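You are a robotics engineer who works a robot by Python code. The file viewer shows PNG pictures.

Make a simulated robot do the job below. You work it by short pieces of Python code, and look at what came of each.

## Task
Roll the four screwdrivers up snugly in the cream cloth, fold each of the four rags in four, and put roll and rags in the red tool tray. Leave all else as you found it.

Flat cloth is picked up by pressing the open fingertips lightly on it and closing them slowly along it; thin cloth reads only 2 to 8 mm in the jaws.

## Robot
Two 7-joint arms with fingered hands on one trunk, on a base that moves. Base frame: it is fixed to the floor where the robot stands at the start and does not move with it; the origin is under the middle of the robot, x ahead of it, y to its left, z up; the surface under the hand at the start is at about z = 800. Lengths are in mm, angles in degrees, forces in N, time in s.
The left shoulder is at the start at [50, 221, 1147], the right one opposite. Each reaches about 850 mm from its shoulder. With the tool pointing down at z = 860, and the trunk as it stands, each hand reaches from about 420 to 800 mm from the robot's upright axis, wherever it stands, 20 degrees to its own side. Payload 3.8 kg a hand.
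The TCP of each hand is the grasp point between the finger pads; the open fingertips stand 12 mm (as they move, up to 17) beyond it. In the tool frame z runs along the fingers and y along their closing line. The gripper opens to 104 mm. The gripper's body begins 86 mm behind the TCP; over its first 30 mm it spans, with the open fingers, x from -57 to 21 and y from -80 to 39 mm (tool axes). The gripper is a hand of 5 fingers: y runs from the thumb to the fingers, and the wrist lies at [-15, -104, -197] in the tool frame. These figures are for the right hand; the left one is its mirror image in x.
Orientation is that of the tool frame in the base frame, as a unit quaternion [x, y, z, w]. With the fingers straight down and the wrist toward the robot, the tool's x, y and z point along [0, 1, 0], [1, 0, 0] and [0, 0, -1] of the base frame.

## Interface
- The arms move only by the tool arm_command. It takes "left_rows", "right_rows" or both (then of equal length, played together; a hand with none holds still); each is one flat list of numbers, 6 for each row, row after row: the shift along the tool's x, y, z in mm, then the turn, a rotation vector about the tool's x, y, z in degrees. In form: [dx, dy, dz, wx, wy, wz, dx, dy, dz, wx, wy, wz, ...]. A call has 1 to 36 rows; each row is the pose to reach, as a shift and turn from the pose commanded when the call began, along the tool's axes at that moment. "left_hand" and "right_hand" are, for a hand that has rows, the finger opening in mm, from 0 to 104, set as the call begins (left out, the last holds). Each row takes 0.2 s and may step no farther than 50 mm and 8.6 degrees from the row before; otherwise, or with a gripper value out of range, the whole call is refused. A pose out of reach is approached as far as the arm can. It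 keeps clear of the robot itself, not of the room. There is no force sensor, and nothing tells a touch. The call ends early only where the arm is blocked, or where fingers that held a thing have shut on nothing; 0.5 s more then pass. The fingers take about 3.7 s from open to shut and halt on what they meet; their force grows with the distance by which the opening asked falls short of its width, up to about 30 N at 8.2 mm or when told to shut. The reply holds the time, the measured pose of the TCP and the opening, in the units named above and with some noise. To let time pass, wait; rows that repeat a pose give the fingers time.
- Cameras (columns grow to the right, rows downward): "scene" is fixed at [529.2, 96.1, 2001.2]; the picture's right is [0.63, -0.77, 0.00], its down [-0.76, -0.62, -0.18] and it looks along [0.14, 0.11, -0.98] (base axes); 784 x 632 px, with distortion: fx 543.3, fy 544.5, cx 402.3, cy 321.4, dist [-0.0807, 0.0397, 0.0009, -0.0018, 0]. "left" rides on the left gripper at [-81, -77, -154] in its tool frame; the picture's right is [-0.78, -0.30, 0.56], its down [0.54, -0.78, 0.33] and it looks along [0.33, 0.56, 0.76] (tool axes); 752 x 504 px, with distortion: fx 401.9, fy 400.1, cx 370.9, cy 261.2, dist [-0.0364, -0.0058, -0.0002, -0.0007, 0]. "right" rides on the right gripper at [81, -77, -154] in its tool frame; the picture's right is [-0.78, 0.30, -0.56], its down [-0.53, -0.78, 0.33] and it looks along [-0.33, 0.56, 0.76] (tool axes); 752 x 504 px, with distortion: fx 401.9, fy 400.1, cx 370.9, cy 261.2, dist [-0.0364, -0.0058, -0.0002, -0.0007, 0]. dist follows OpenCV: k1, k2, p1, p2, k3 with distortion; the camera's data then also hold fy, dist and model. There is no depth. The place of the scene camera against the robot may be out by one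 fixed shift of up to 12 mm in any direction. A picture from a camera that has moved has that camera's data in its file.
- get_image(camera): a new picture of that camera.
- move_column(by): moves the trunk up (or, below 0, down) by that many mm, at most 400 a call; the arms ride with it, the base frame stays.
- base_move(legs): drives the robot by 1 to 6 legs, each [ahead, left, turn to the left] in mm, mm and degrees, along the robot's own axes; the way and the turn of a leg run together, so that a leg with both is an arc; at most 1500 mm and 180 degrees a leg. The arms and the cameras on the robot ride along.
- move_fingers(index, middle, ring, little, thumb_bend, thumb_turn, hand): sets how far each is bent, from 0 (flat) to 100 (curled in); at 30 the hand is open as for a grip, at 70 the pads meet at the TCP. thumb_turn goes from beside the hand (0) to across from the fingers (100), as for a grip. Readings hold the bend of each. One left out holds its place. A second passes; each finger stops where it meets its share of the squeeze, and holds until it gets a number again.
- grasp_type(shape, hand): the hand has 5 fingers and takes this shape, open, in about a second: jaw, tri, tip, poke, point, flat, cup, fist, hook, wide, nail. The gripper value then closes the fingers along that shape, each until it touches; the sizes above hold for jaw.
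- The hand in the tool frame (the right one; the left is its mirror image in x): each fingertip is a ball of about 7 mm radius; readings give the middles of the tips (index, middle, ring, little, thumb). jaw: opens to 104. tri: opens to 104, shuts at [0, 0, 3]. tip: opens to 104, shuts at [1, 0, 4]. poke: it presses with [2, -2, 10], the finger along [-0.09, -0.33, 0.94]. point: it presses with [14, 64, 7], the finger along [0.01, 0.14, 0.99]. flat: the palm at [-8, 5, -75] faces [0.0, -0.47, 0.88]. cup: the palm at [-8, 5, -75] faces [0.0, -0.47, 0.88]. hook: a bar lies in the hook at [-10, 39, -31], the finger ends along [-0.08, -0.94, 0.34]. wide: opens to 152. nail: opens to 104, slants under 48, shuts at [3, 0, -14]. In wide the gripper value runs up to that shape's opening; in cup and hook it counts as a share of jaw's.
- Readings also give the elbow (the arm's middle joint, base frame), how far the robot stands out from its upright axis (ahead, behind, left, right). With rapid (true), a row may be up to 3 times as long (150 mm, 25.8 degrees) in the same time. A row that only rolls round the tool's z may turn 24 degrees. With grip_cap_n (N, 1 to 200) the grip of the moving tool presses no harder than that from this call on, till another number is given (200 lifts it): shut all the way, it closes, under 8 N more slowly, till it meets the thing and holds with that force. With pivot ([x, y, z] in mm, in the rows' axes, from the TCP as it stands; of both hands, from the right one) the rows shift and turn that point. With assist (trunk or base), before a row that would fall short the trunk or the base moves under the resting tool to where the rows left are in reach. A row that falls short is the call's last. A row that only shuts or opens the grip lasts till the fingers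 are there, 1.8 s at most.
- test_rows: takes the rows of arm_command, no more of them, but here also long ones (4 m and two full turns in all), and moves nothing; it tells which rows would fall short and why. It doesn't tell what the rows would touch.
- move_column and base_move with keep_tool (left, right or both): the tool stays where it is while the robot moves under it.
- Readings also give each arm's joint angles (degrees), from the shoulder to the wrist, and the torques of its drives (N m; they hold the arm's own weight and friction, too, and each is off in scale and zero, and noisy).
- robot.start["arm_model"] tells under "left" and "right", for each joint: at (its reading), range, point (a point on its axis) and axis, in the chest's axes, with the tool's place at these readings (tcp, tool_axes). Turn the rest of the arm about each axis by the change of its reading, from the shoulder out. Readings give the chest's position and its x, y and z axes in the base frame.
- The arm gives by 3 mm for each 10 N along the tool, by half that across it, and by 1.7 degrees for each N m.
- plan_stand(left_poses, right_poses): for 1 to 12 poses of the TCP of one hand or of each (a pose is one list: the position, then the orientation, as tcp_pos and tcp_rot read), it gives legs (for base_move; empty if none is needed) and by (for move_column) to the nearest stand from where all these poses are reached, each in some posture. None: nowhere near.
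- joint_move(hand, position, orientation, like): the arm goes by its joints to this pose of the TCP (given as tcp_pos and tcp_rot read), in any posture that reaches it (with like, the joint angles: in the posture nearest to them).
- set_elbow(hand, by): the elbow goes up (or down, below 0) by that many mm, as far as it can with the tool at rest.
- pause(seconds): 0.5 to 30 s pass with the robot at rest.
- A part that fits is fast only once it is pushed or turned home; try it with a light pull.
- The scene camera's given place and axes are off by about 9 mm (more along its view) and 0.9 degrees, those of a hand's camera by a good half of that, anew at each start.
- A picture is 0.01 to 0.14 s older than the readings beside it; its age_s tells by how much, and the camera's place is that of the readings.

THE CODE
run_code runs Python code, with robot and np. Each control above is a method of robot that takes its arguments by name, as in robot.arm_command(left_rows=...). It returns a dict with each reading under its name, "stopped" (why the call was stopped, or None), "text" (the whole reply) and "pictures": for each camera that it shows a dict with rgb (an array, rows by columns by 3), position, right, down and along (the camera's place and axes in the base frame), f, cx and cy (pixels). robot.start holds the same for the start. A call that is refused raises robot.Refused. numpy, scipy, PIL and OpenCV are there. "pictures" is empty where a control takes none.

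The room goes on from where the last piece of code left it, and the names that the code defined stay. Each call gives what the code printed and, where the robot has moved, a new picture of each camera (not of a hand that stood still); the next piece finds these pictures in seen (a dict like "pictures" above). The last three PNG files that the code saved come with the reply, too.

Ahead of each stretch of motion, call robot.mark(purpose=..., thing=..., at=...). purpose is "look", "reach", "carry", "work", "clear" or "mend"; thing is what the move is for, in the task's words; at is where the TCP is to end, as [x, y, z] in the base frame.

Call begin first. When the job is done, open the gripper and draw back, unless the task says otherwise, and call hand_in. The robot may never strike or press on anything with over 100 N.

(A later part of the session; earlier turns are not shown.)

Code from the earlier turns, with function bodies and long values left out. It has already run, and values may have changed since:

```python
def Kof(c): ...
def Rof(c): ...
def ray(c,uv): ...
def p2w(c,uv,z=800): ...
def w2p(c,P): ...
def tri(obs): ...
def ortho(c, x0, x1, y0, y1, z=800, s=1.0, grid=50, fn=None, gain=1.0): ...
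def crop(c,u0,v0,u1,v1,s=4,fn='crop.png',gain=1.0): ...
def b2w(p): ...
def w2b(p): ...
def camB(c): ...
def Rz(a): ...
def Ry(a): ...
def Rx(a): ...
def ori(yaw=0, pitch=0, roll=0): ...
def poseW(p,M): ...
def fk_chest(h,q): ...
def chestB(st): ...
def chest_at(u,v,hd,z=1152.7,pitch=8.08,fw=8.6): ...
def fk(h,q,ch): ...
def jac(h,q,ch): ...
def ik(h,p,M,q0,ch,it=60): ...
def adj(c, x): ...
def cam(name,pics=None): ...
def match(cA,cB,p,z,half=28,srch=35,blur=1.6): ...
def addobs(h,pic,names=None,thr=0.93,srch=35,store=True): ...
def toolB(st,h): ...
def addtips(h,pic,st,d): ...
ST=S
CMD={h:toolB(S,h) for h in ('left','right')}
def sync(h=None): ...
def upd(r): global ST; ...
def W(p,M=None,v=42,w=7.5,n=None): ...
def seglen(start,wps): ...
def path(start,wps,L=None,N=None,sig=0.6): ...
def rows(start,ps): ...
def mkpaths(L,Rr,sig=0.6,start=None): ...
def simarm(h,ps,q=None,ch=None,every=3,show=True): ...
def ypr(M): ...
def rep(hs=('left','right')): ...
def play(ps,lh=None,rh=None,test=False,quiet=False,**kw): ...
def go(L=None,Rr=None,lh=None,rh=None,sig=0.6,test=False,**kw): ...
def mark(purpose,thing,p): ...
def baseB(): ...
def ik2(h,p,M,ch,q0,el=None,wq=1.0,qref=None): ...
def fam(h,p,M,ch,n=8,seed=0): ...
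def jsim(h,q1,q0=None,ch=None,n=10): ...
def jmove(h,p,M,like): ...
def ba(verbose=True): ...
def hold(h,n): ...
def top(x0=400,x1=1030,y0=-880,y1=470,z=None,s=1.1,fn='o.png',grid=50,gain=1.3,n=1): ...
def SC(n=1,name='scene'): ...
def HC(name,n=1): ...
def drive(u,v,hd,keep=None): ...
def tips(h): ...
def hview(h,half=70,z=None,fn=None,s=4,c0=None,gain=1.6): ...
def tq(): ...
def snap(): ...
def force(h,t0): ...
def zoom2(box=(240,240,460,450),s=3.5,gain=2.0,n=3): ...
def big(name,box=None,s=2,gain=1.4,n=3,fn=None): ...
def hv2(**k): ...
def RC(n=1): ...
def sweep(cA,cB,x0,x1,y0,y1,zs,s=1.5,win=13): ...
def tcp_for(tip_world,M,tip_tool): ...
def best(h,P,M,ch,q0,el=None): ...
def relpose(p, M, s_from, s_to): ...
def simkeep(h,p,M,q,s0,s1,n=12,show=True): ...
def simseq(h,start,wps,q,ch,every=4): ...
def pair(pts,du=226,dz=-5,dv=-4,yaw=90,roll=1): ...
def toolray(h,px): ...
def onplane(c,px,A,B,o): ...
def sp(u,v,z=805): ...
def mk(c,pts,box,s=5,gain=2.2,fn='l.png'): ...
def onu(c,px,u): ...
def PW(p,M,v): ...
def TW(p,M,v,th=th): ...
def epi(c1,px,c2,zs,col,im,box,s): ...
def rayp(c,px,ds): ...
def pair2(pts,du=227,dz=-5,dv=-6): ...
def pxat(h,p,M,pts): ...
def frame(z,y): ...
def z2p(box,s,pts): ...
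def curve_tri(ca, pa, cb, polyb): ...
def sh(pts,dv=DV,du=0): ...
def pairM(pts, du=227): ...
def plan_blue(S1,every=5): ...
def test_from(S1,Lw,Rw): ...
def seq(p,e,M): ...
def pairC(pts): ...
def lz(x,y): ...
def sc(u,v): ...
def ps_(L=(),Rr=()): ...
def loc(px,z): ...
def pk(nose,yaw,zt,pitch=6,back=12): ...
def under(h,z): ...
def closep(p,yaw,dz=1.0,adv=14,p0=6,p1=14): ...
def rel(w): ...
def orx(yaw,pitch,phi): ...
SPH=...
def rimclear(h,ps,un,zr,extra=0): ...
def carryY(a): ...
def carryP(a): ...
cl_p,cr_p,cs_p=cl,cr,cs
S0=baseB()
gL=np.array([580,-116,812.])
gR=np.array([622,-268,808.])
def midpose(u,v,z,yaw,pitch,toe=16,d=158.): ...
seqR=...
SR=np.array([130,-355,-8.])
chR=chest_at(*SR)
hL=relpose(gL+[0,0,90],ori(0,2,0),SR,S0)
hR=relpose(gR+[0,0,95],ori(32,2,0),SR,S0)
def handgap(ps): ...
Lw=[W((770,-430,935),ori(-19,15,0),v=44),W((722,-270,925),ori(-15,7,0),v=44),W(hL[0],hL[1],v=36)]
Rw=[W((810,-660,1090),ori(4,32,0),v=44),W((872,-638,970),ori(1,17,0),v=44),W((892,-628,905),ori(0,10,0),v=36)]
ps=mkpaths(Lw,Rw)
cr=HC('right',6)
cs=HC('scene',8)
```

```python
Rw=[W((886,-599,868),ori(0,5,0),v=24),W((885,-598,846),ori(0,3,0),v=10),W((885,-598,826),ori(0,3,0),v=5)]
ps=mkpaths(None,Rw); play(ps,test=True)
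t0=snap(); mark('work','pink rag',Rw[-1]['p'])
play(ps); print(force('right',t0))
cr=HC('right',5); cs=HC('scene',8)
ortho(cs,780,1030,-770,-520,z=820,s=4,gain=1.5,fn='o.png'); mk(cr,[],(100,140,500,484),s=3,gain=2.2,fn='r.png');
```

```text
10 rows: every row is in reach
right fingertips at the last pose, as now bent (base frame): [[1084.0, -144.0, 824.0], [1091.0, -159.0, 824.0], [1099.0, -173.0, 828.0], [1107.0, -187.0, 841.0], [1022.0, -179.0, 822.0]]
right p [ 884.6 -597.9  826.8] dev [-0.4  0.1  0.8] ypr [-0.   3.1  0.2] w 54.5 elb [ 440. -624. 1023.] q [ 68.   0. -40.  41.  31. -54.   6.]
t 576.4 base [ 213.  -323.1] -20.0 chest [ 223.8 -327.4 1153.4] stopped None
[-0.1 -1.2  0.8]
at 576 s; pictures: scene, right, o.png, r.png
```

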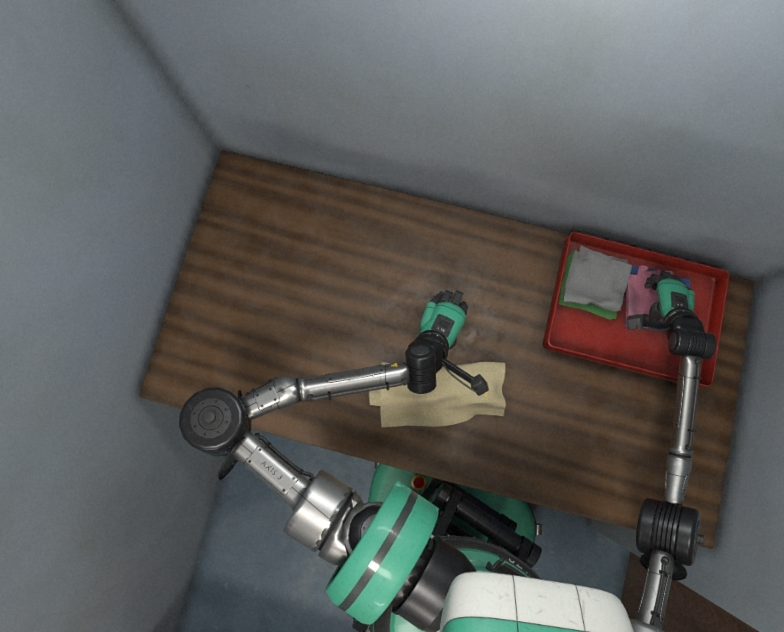

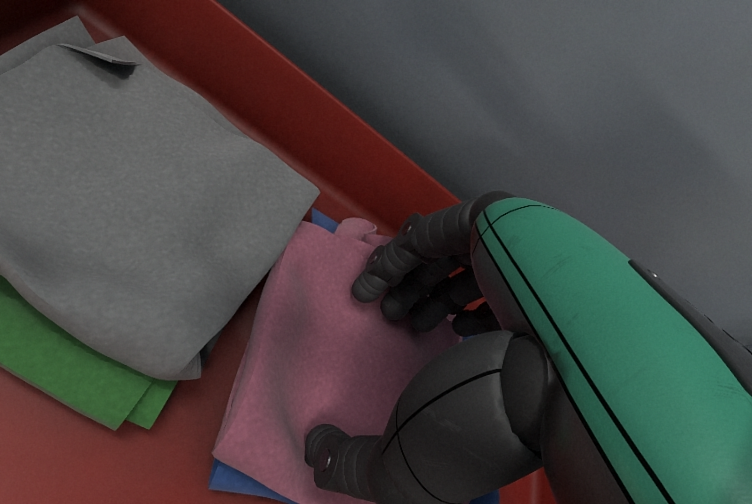

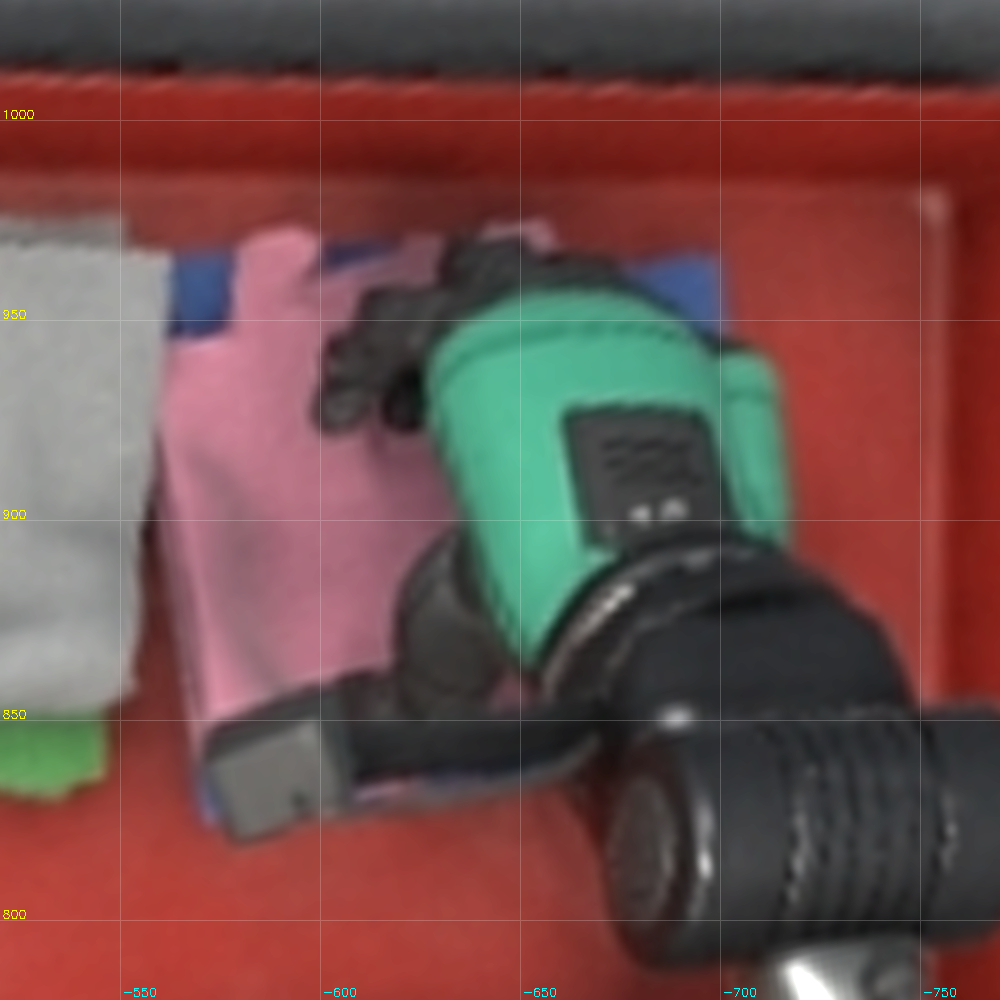

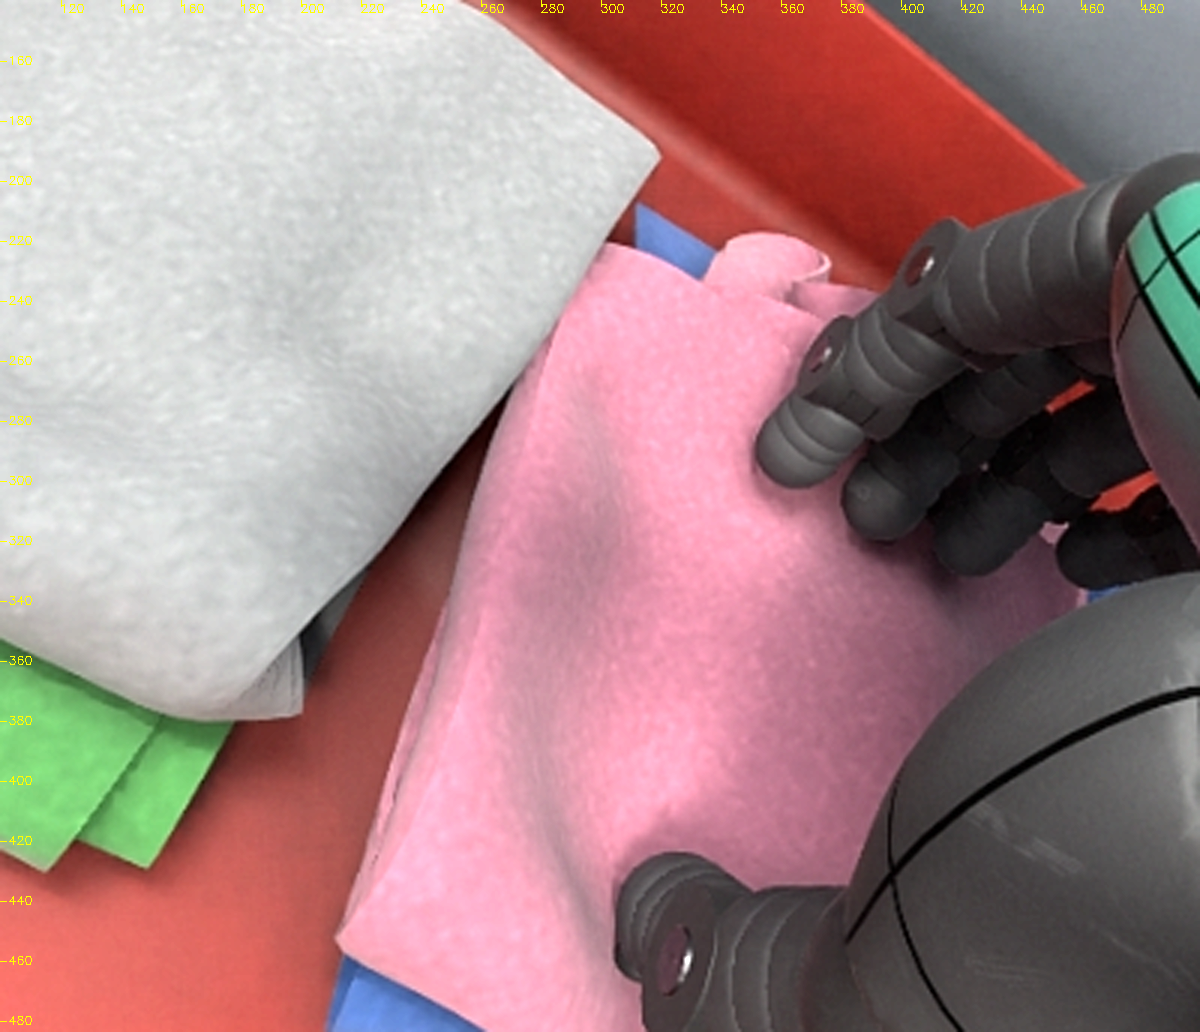

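```python
Rw=[W((884,-598,856),ori(0,3,0),v=22),W((860,-570,905),ori(3,4,0),v=36),W((790,-460,918),ori(11,3,0),v=44),W(hR[0]+[8,0,0],hR[1],v=40)]
ps=mkpaths(None,Rw); qR=simarm('right',ps['right'],every=3); print(handgap(ps)); play(ps,test=True)
print('at R'); simseq('right',(gR+[0,0,85],ori(32,2,0)),[W(*midpose(*s)[1]) for s in seqR],qR,chR,3);
```

```text
right 0 [ 884.4 -597.8  838. ] q [ 69.   1. -40.  42.  31. -55.   6.] err 0.1 0.0 elb [ 441. -626. 1025.] wr [ 770. -613. 1029.]
right 3 [ 852.7 -557.9  903.2] q [ 65.   6. -40.  65.  30. -69.  11.] err 0.0 0.0 elb [ 425. -646. 1009.] wr [ 737. -581. 1093.]
right 6 [ 787.9 -455.7  916. ] q [ 59.   5. -45.  85.  28. -79.  18.] err 0.1 0.0 elb [ 410. -634.  979.] wr [ 678. -493. 1108.]
right 9 [ 731.7 -359.3  905.3] q [ 55.   0. -52.  93.  25. -83.  23.] err 0.0 0.0 elb [ 404. -604.  960.] wr [ 631. -409. 1099.]
right 10 [ 720.9 -340.7  903. ] q [ 54.  -1. -54.  94.  24. -83.  23.] err 0.0 0.0 elb [ 404. -597.  958.] wr [ 622. -393. 1097.]
[288. 279. 260. 233. 197. 159. 122.  87.  53.  23.   5.]
11 rows: every row is in reach
right fingertips at the last pose, as now bent (base frame): [[817.0, 28.0, 901.0], [829.0, 16.0, 901.0], [841.0, 5.0, 905.0], [853.0, -5.0, 917.0], [771.0, -27.0, 899.0]]
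at R
right 0 [ 622.2 -268.   869.5] q [ 51.   1. -56.  94.  22. -80.  24.] err 0.0 0.0 elb [ 358. -590.  943.] wr [ 536. -340. 1063.]
right 3 [ 626.1 -271.5  870.9] q [ 50.   2. -56.  95.  22. -79.  24.] err 0.0 0.0 elb [ 356. -594.  942.] wr [ 535. -344. 1062.]
right 6 [ 666.2 -358.6  911.7] q [ 52.  11. -47. 100.  27. -79.  19.] err 0.1 0.0 elb [ 357. -643.  952.] wr [ 560. -428. 1096.]
right 9 [ 720.2 -469.7  923.6] q [ 52.  20. -38.  97.  33. -72.  11.] err 0.1 0.0 elb [ 345. -694.  962.] wr [ 596. -531. 1099.]
right 12 [ 791.8 -571.4  918.7] q [ 55.  24. -33.  82.  38. -59.   0.] err 0.2 0.0 elb [ 347. -714.  979.] wr [ 647. -624. 1081.]
right 15 [ 843.6 -645.6  877. ] q [ 59.  22. -31.  61.  45. -46. -14.] err 0.0 0.0 elb [ 362. -707.  993.] wr [ 689. -691. 1032.]
right 18 [ 806.5 -649.   859. ] q [ 61.  23. -33.  61.  47. -59. -11.] err 0.0 0.0 elb [ 364. -712. 1000.] wr [ 690. -694. 1045.]
right 20 [ 806. -649.  920.] q [ 65.  24. -32.  64.  47. -66.  -9.] err 0.0 0.0 elb [ 373. -719. 1021.] wr [ 690. -694. 1106.]
at 576 s; pictures: scene
```

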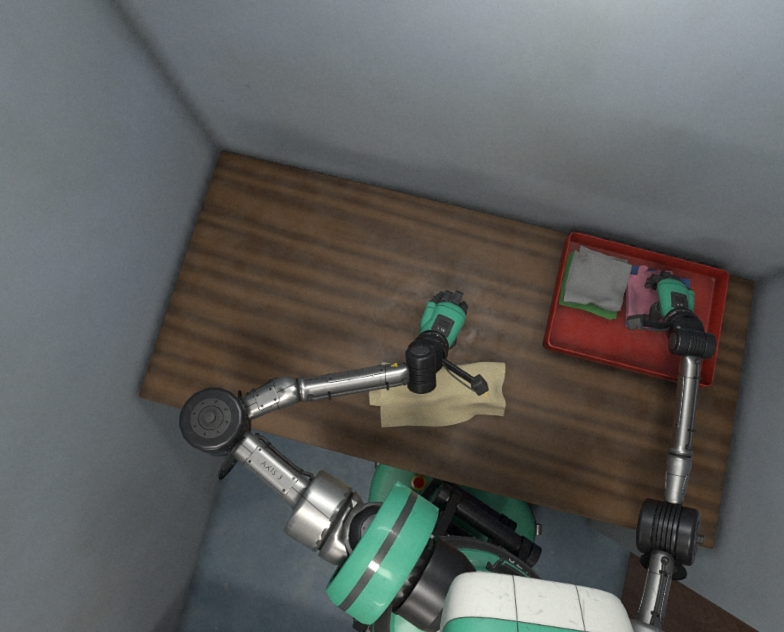

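```python
hR=relpose(np.array([620,-260,903.]),ori(24,2,10),SR,S0)
Rw=[W((884,-598,856),ori(0,3,0),v=22),W((860,-570,905),ori(2,4,2),v=36),W((790,-460,918),ori(7,3,6),v=44),W(hR[0],hR[1],v=40)]
ps=mkpaths(None,Rw); qR=simarm('right',ps['right'],every=5); print(handgap(ps)); 
mark('reach','roll',(620,-260,903))
play(ps,rh=104)
top(700,1030,-820,-370,z=820,s=2.6,gain=1.5,n=6,fn='t.png')
drive(*SR)
cl=HC('left',4); cr=HC('right',4); cs=HC('scene',4)
big('left',s=1.6,gain=1.6,fn='l.png'); big('right',s=1.6,gain=1.6,fn='r.png')
```

```text
right 0 [ 884.4 -597.7  838.3] q [ 69.   1. -40.  43.  31. -55.   6.] err 0.1 0.0 elb [ 441. -626. 1025.] wr [ 770. -613. 1030.]
right 5 [ 805.6 -484.5  914.8] q [ 59.   6. -41.  81.  30. -76.  19.] err 0.2 0.0 elb [ 409. -639.  981.] wr [ 694. -529. 1104.]
right 10 [ 712.6 -332.5  903. ] q [ 50.  -1. -51.  97.  24. -83.  32.] err 0.0 0.0 elb [ 390. -594.  942.] wr [ 614. -404. 1091.]
[288. 279. 261. 235. 200. 163. 128.  95.  61.  31.  14.]
right p [ 711.9 -331.9  903.2] dev [-0.7  0.5  0.2] ypr [11.9  2.1  9.9] w 97.8 elb [ 395. -606.  951.] q [ 52.   1. -54.  97.  26. -82.  35.]
t 579.2 base [ 213.  -323.1] -20.0 chest [ 223.8 -327.4 1153.6] stopped None
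leg [-73.6 -50.6] 11.932950276407261
left p [ 587.5 -113.7  898. ] dev [0. 0. 0.] ypr [-0.   2.1 -0. ] w 103.5 elb [ 263.  146. 1151.] q [ 68.  94. -72. 139.  45. -60.  67.]
right p [ 619.5 -259.1  903.1] dev [0. 0. 0.] ypr [23.9  2.1  9.8] w 97.8 elb [ 366. -593.  951.] q [ 52.   1. -54.  97.  26. -82.  35.]
t 581.8 base [ 130.5 -356.8] -7.9 chest [ 141.5 -356.2 1153.5] stopped None
at 583 s; pictures: scene, right, left, t.png, l.png, r.png
```

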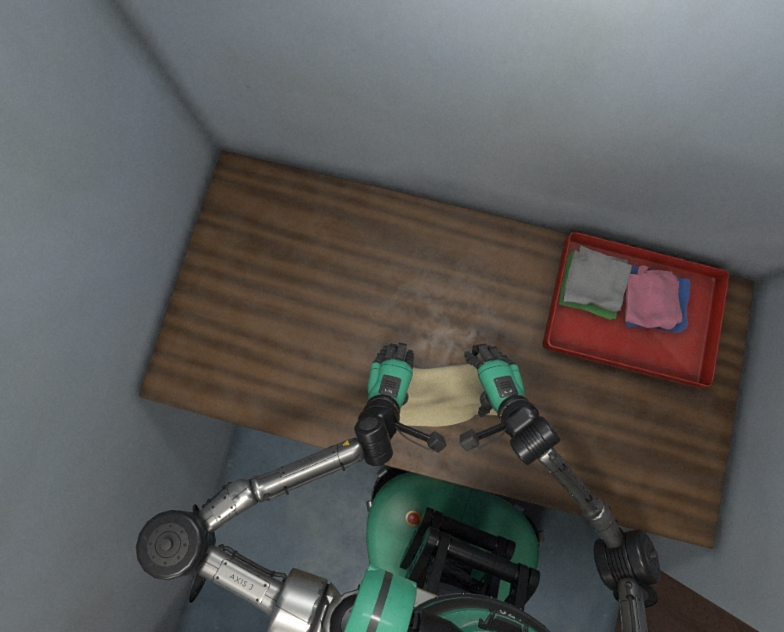

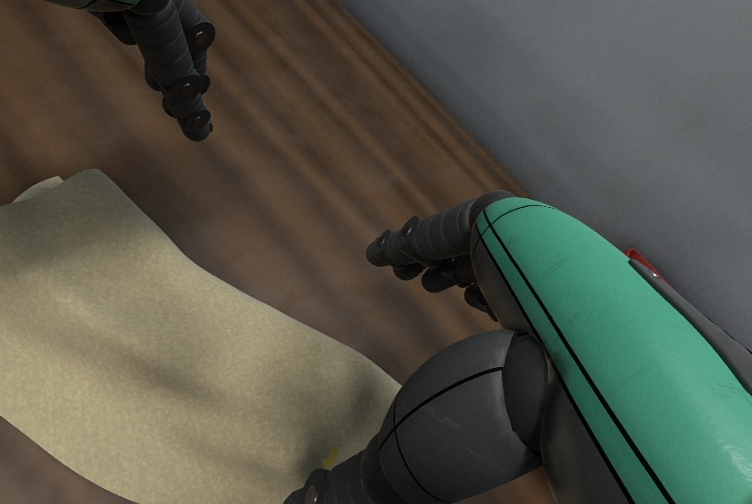

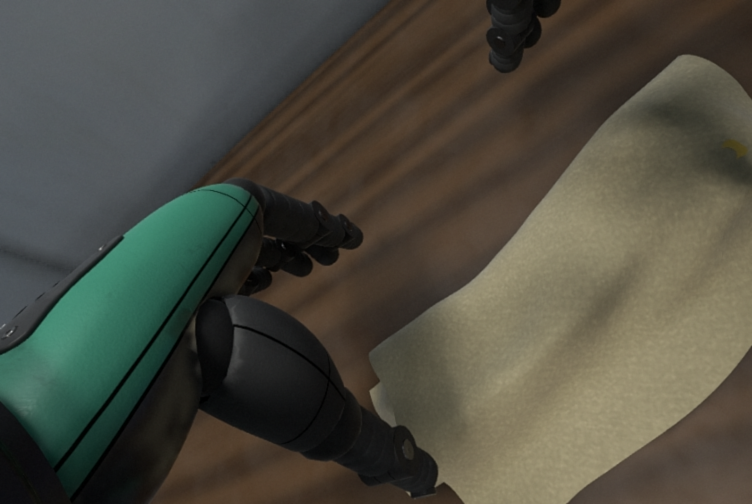

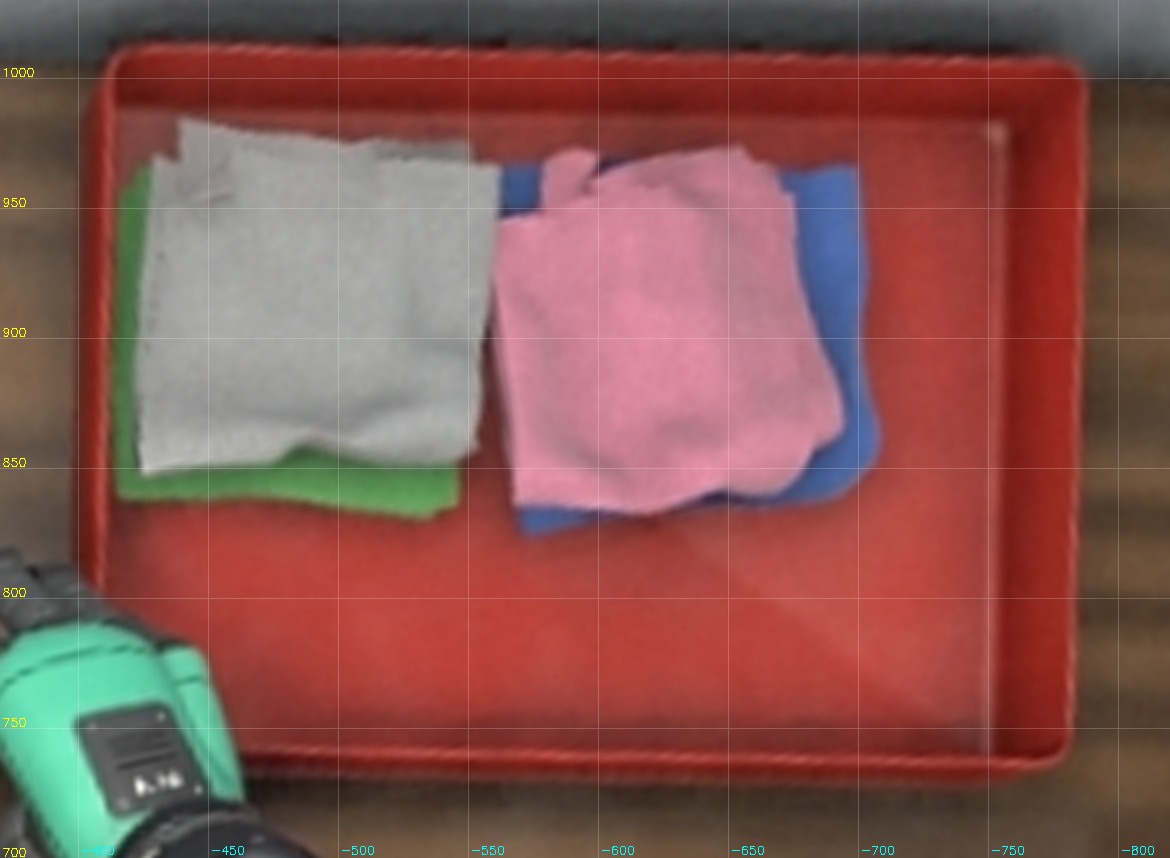

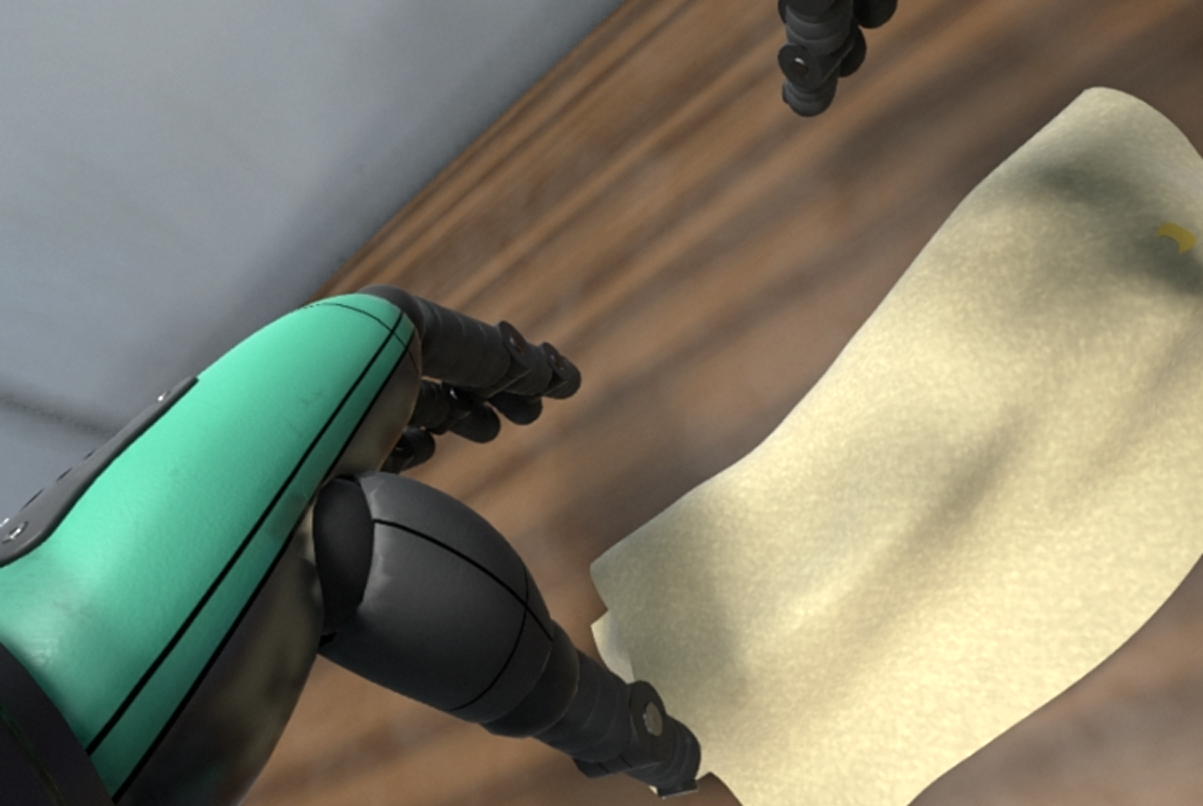

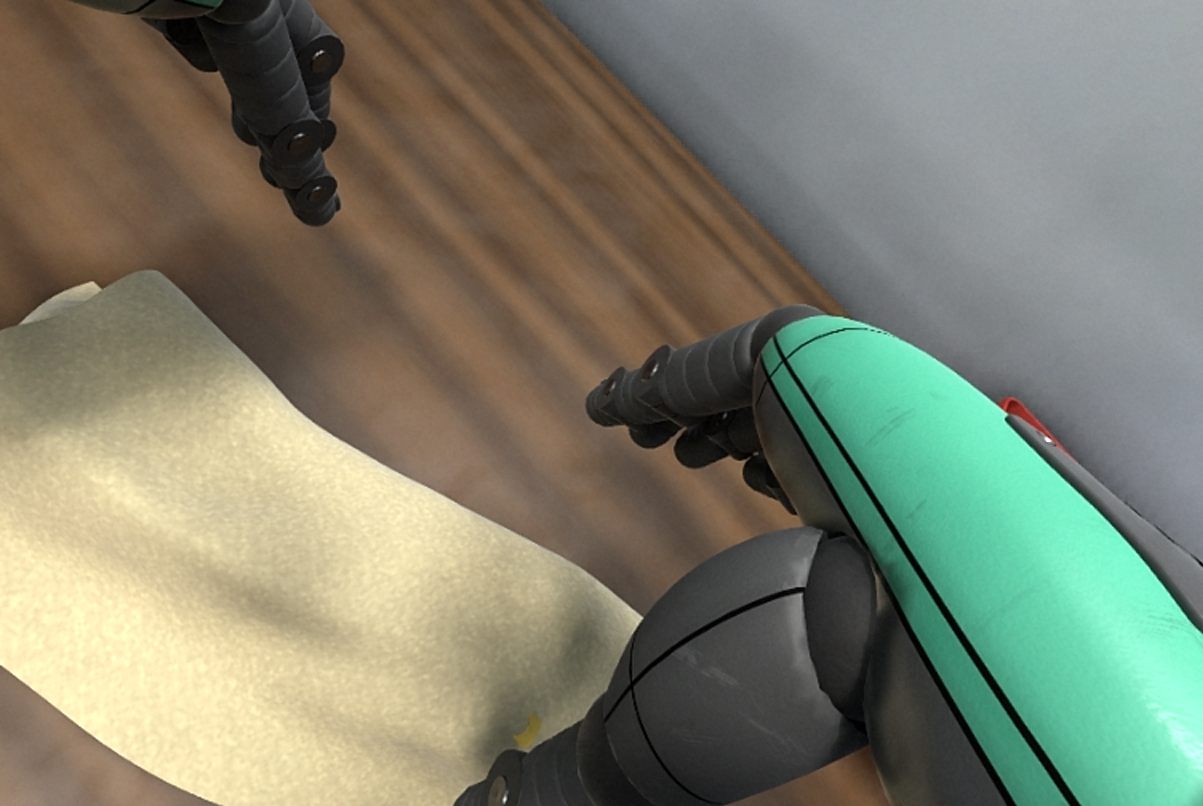

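```python
FL=p2w(cl,np.array([(370,355),(420,317),(468,286),(505,243),(550,187),(608,118),(680,56)],float),825); print(FL.round(1))
FR=p2w(cr,np.array([(100,170),(140,212),(188,258),(240,290),(300,322),(360,353),(400,384)],float),821); print(FR.round(1))
print('yellow',p2w(cl,np.array((737,149.)),835),p2w(cr,np.array((331,457.)),831))
print('tail L',p2w(cl,np.array([(570,503),(680,422),(750,350)],float),803).round(1),'R',p2w(cr,np.array([(0,416),(70,467),(135,502)],float),799).round(1))
print(tips('left'),tips('right'))
ortho(cl,470,730,-380,-10,z=830,s=3,fn='l.png',gain=1.5); ortho(cr,470,730,-380,-10,z=826,s=3,fn='r.png',gain=1.5);
```

```text
[[ 614.4  -69.3  825. ]
 [ 619.7 -112.6  825. ]
 [ 621.  -149.3  825. ]
 [ 632.9 -181.5  825. ]
 [ 649.1 -221.   825. ]
 [ 667.5 -270.   825. ]
 [ 675.3 -320.   825. ]]
[[ 614.3  -70.6  821. ]
 [ 616.4 -108.6  821. ]
 [ 620.3 -150.6  821. ]
 [ 632.  -186.1  821. ]
 [ 648.2 -226.2  821. ]
 [ 665.7 -268.3  821. ]
 [ 672.5 -302.6  821. ]]
yellow [ 603.5 -294.6  835. ] [ 602.7 -296.   831. ]
tail L [[ 499.3 -140.5  803. ]
 [ 513.7 -204.5  803. ]
 [ 528.8 -247.7  803. ]] R [[ 502.3 -164.8  799. ]
 [ 511.6 -206.7  799. ]
 [ 522.9 -241.5  799. ]]
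[[ 645.6 -118.9  897. ]
 [ 647.3 -102.7  895.3]
 [ 648.1  -86.6  900.2]
 [ 640.9  -72.1  916.3]
 [ 528.6 -113.3  894.2]] [[ 668.1 -230.6  902.9]
 [ 677.5 -244.5  898.9]
 [ 685.  -259.   900.8]
 [ 685.8 -278.1  914.4]
 [ 564.5 -284.1  898.8]]
at 583 s; pictures: l.png, r.png
```

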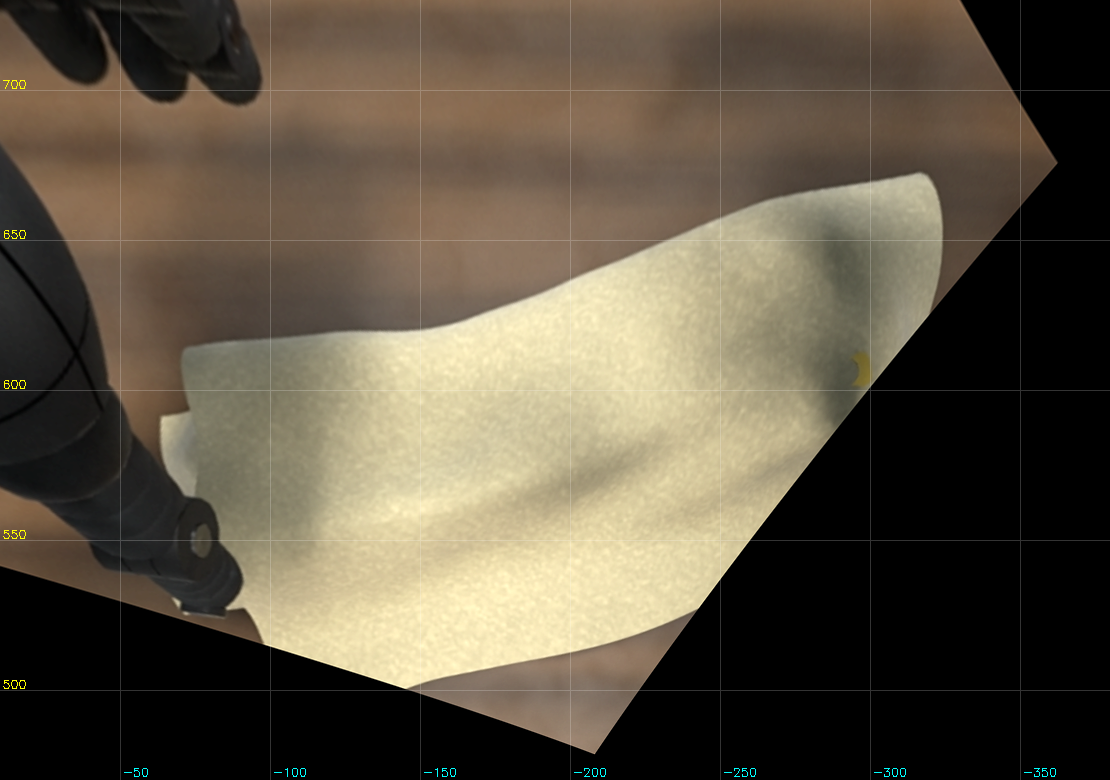

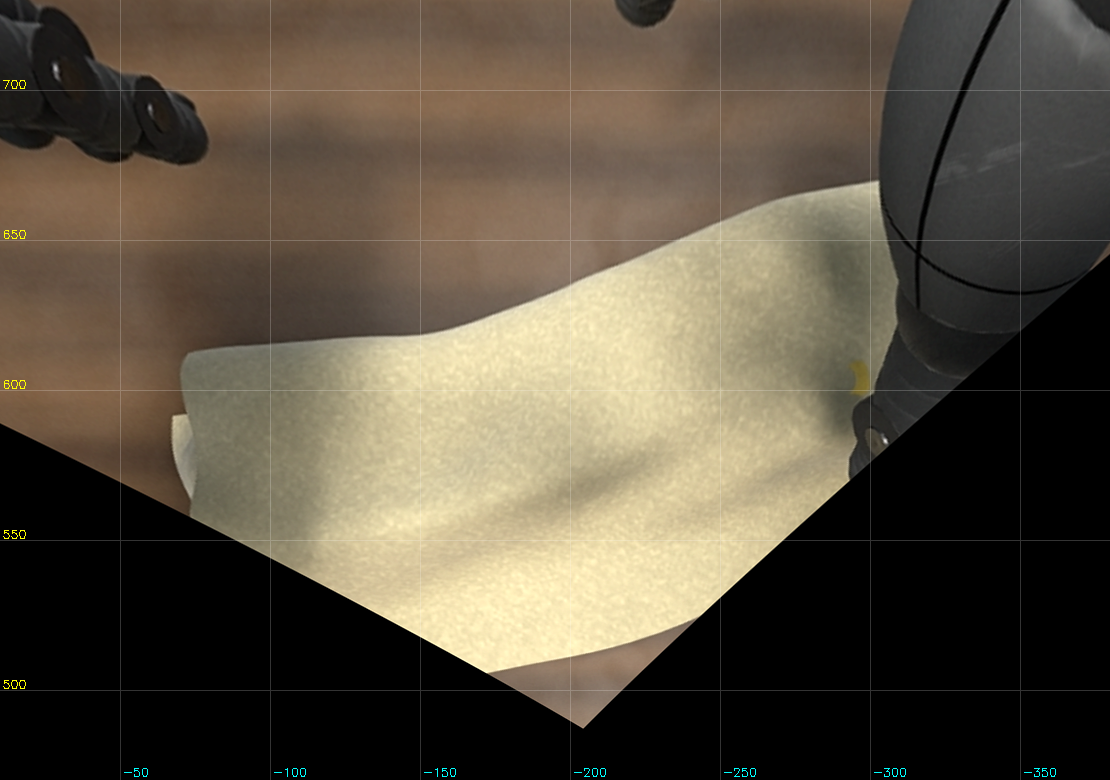

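```python
gL=np.array([579,-122,818.5]); gR=np.array([613,-250,814.]); ML=ori(8,2,-11); MR=ori(24,2,11)
Lw=[W(gL+[0,0,45],ML,v=22,w=5),W(gL+[0,0,14],ML,v=14),W(gL,ML,v=8)]; Rw=[W(gR+[0,0,45],MR,v=22,w=5),W(gR+[0,0,14],MR,v=14),W(gR,MR,v=8)]
ps=mkpaths(Lw,Rw); print(handgap(ps)); simarm('left',ps['left'],every=4); play(ps,test=True)
t0=snap(); mark('reach','roll',gR)
play(ps,lh=104,rh=104)
print(force('left',t0),force('right',t0)); print(tips('left'),tips('right'))
```

```text
[13. 13. 15. 16. 17. 17. 17. 17.]
left 0 [ 585.8 -115.3  891. ] q [ 67.  94. -73. 139.  44. -58.  70.] err 0.0 0.0 elb [ 261.  146. 1152.] wr [ 473.  -96. 1083.]
left 4 [ 579.  -122.   841.4] q [ 62.  94. -80. 137.  31. -49.  87.] err 0.0 0.0 elb [ 261.  147. 1147.] wr [ 462.  -86. 1028.]
left 7 [ 579.  -122.   818.5] q [ 60.  92. -83. 135.  26. -48.  90.] err 0.0 0.0 elb [ 268.  145. 1139.] wr [ 462.  -86. 1006.]
8 rows: every row is in reach
left fingertips at the last pose, as now bent (base frame): [[627.0, 163.0, 819.0], [619.0, 177.0, 815.0], [611.0, 191.0, 816.0], [596.0, 203.0, 830.0], [526.0, 104.0, 815.0]]
right fingertips at the last pose, as now bent (base frame): [[692.0, 82.0, 814.0], [707.0, 73.0, 810.0], [720.0, 63.0, 811.0], [729.0, 46.0, 825.0], [622.0, -10.0, 810.0]]
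left p [ 579.2 -121.9  819.1] dev [0.2 0.1 0.6] ypr [  7.8   2.2 -10.8] w 103.5 elb [ 268.  145. 1140.] q [ 59.  92. -81. 135.  26. -48.  90.]
right p [ 613.  -250.3  814.3] dev [-0.  -0.3  0.3] ypr [24.   2.3 10.9] w 97.8 elb [ 335. -595.  922.] q [ 44.   3. -58.  92.  21. -69.  35.]
t 587.2 base [ 130.6 -356.9] -7.9 chest [ 140.8 -356.5 1153.8] stopped None
[ 1.3 -0.2 -0.6] [ 0.7 -0.  -0.4]
[[ 637.5 -119.7  819.3]
 [ 637.1 -104.   814.6]
 [ 635.8  -87.3  816.4]
 [ 626.4  -71.1  829.5]
 [ 520.9 -129.9  815.1]] [[ 661.4 -221.6  814.5]
 [ 670.8 -235.4  810.2]
 [ 678.4 -249.9  811.8]
 [ 679.3 -269.3  825. ]
 [ 558.  -275.3  809.7]]
at 587 s; pictures: scene, right, left
```

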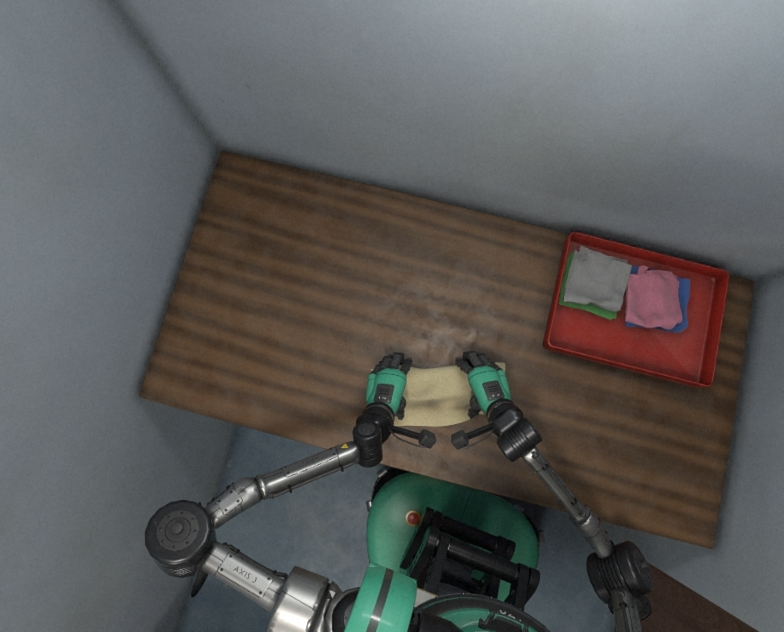

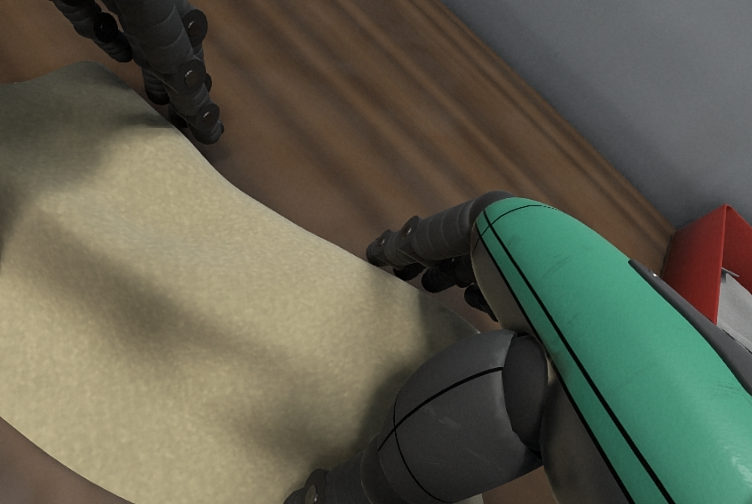

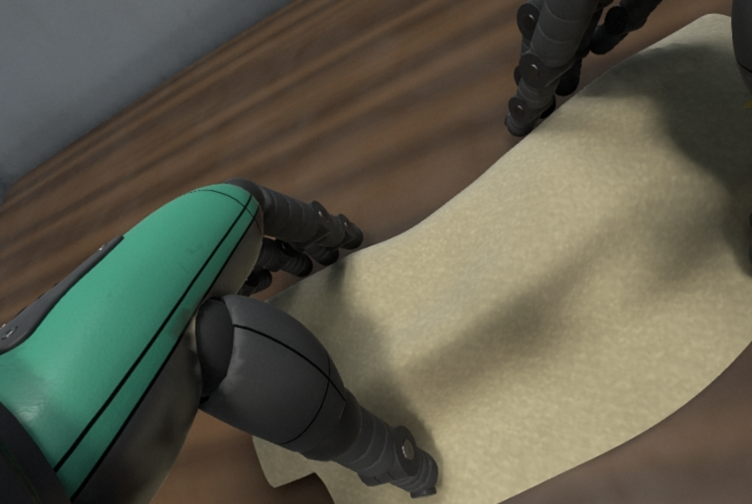

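```python
go([hold('left',10)],[hold('right',10)],lh=0,rh=0,sig=0.3,grip_cap_n=10)
print(force('left',t0),force('right',t0)); print(tips('left'),tips('right'),ST['left_bend'],ST['right_bend'])
big('left',s=1.6,gain=1.7,fn='l.png'); big('right',s=1.6,gain=1.7,fn='r.png'); top(470,730,-380,-10,z=820,s=3,gain=1.35,n=4);
```

```text
left p [ 577.3 -122.3  820.2] dev [-1.7 -0.3  1.7] ypr [  7.6   2.1 -10.8] w 74.2 elb [ 267.  145. 1141.] q [ 59.  92. -81. 135.  26. -47.  90.]
right p [ 611.9 -250.7  815.4] dev [-1.1 -0.7  1.4] ypr [24.1  2.  10.9] w 70.8 elb [ 336. -596.  923.] q [ 45.   3. -58.  92.  22. -70.  35.]
t 594.9 base [ 130.6 -356.9] -7.9 chest [ 139.9 -356.6 1153.7] stopped None
[ 1.8 -1.3  0.3] [ 0.2 -0.5  2. ]
[[ 625.8 -123.2  817.8]
 [ 613.8 -107.4  815. ]
 [ 612.8  -90.2  815. ]
 [ 613.1  -72.7  825.7]
 [ 535.6 -128.3  815.5]] [[ 651.5 -225.4  811.5]
 [ 650.5 -243.2  810. ]
 [ 657.3 -259.6  811.4]
 [ 667.1 -275.3  820.4]
 [ 574.3 -266.3  811.2]] [36.0, 46.0, 46.0, 44.0, 43.0, 99.0] [38.0, 46.0, 47.0, 47.0, 45.0, 99.0]
at 595 s; pictures: scene, right, left, l.png, r.png, o.png
```

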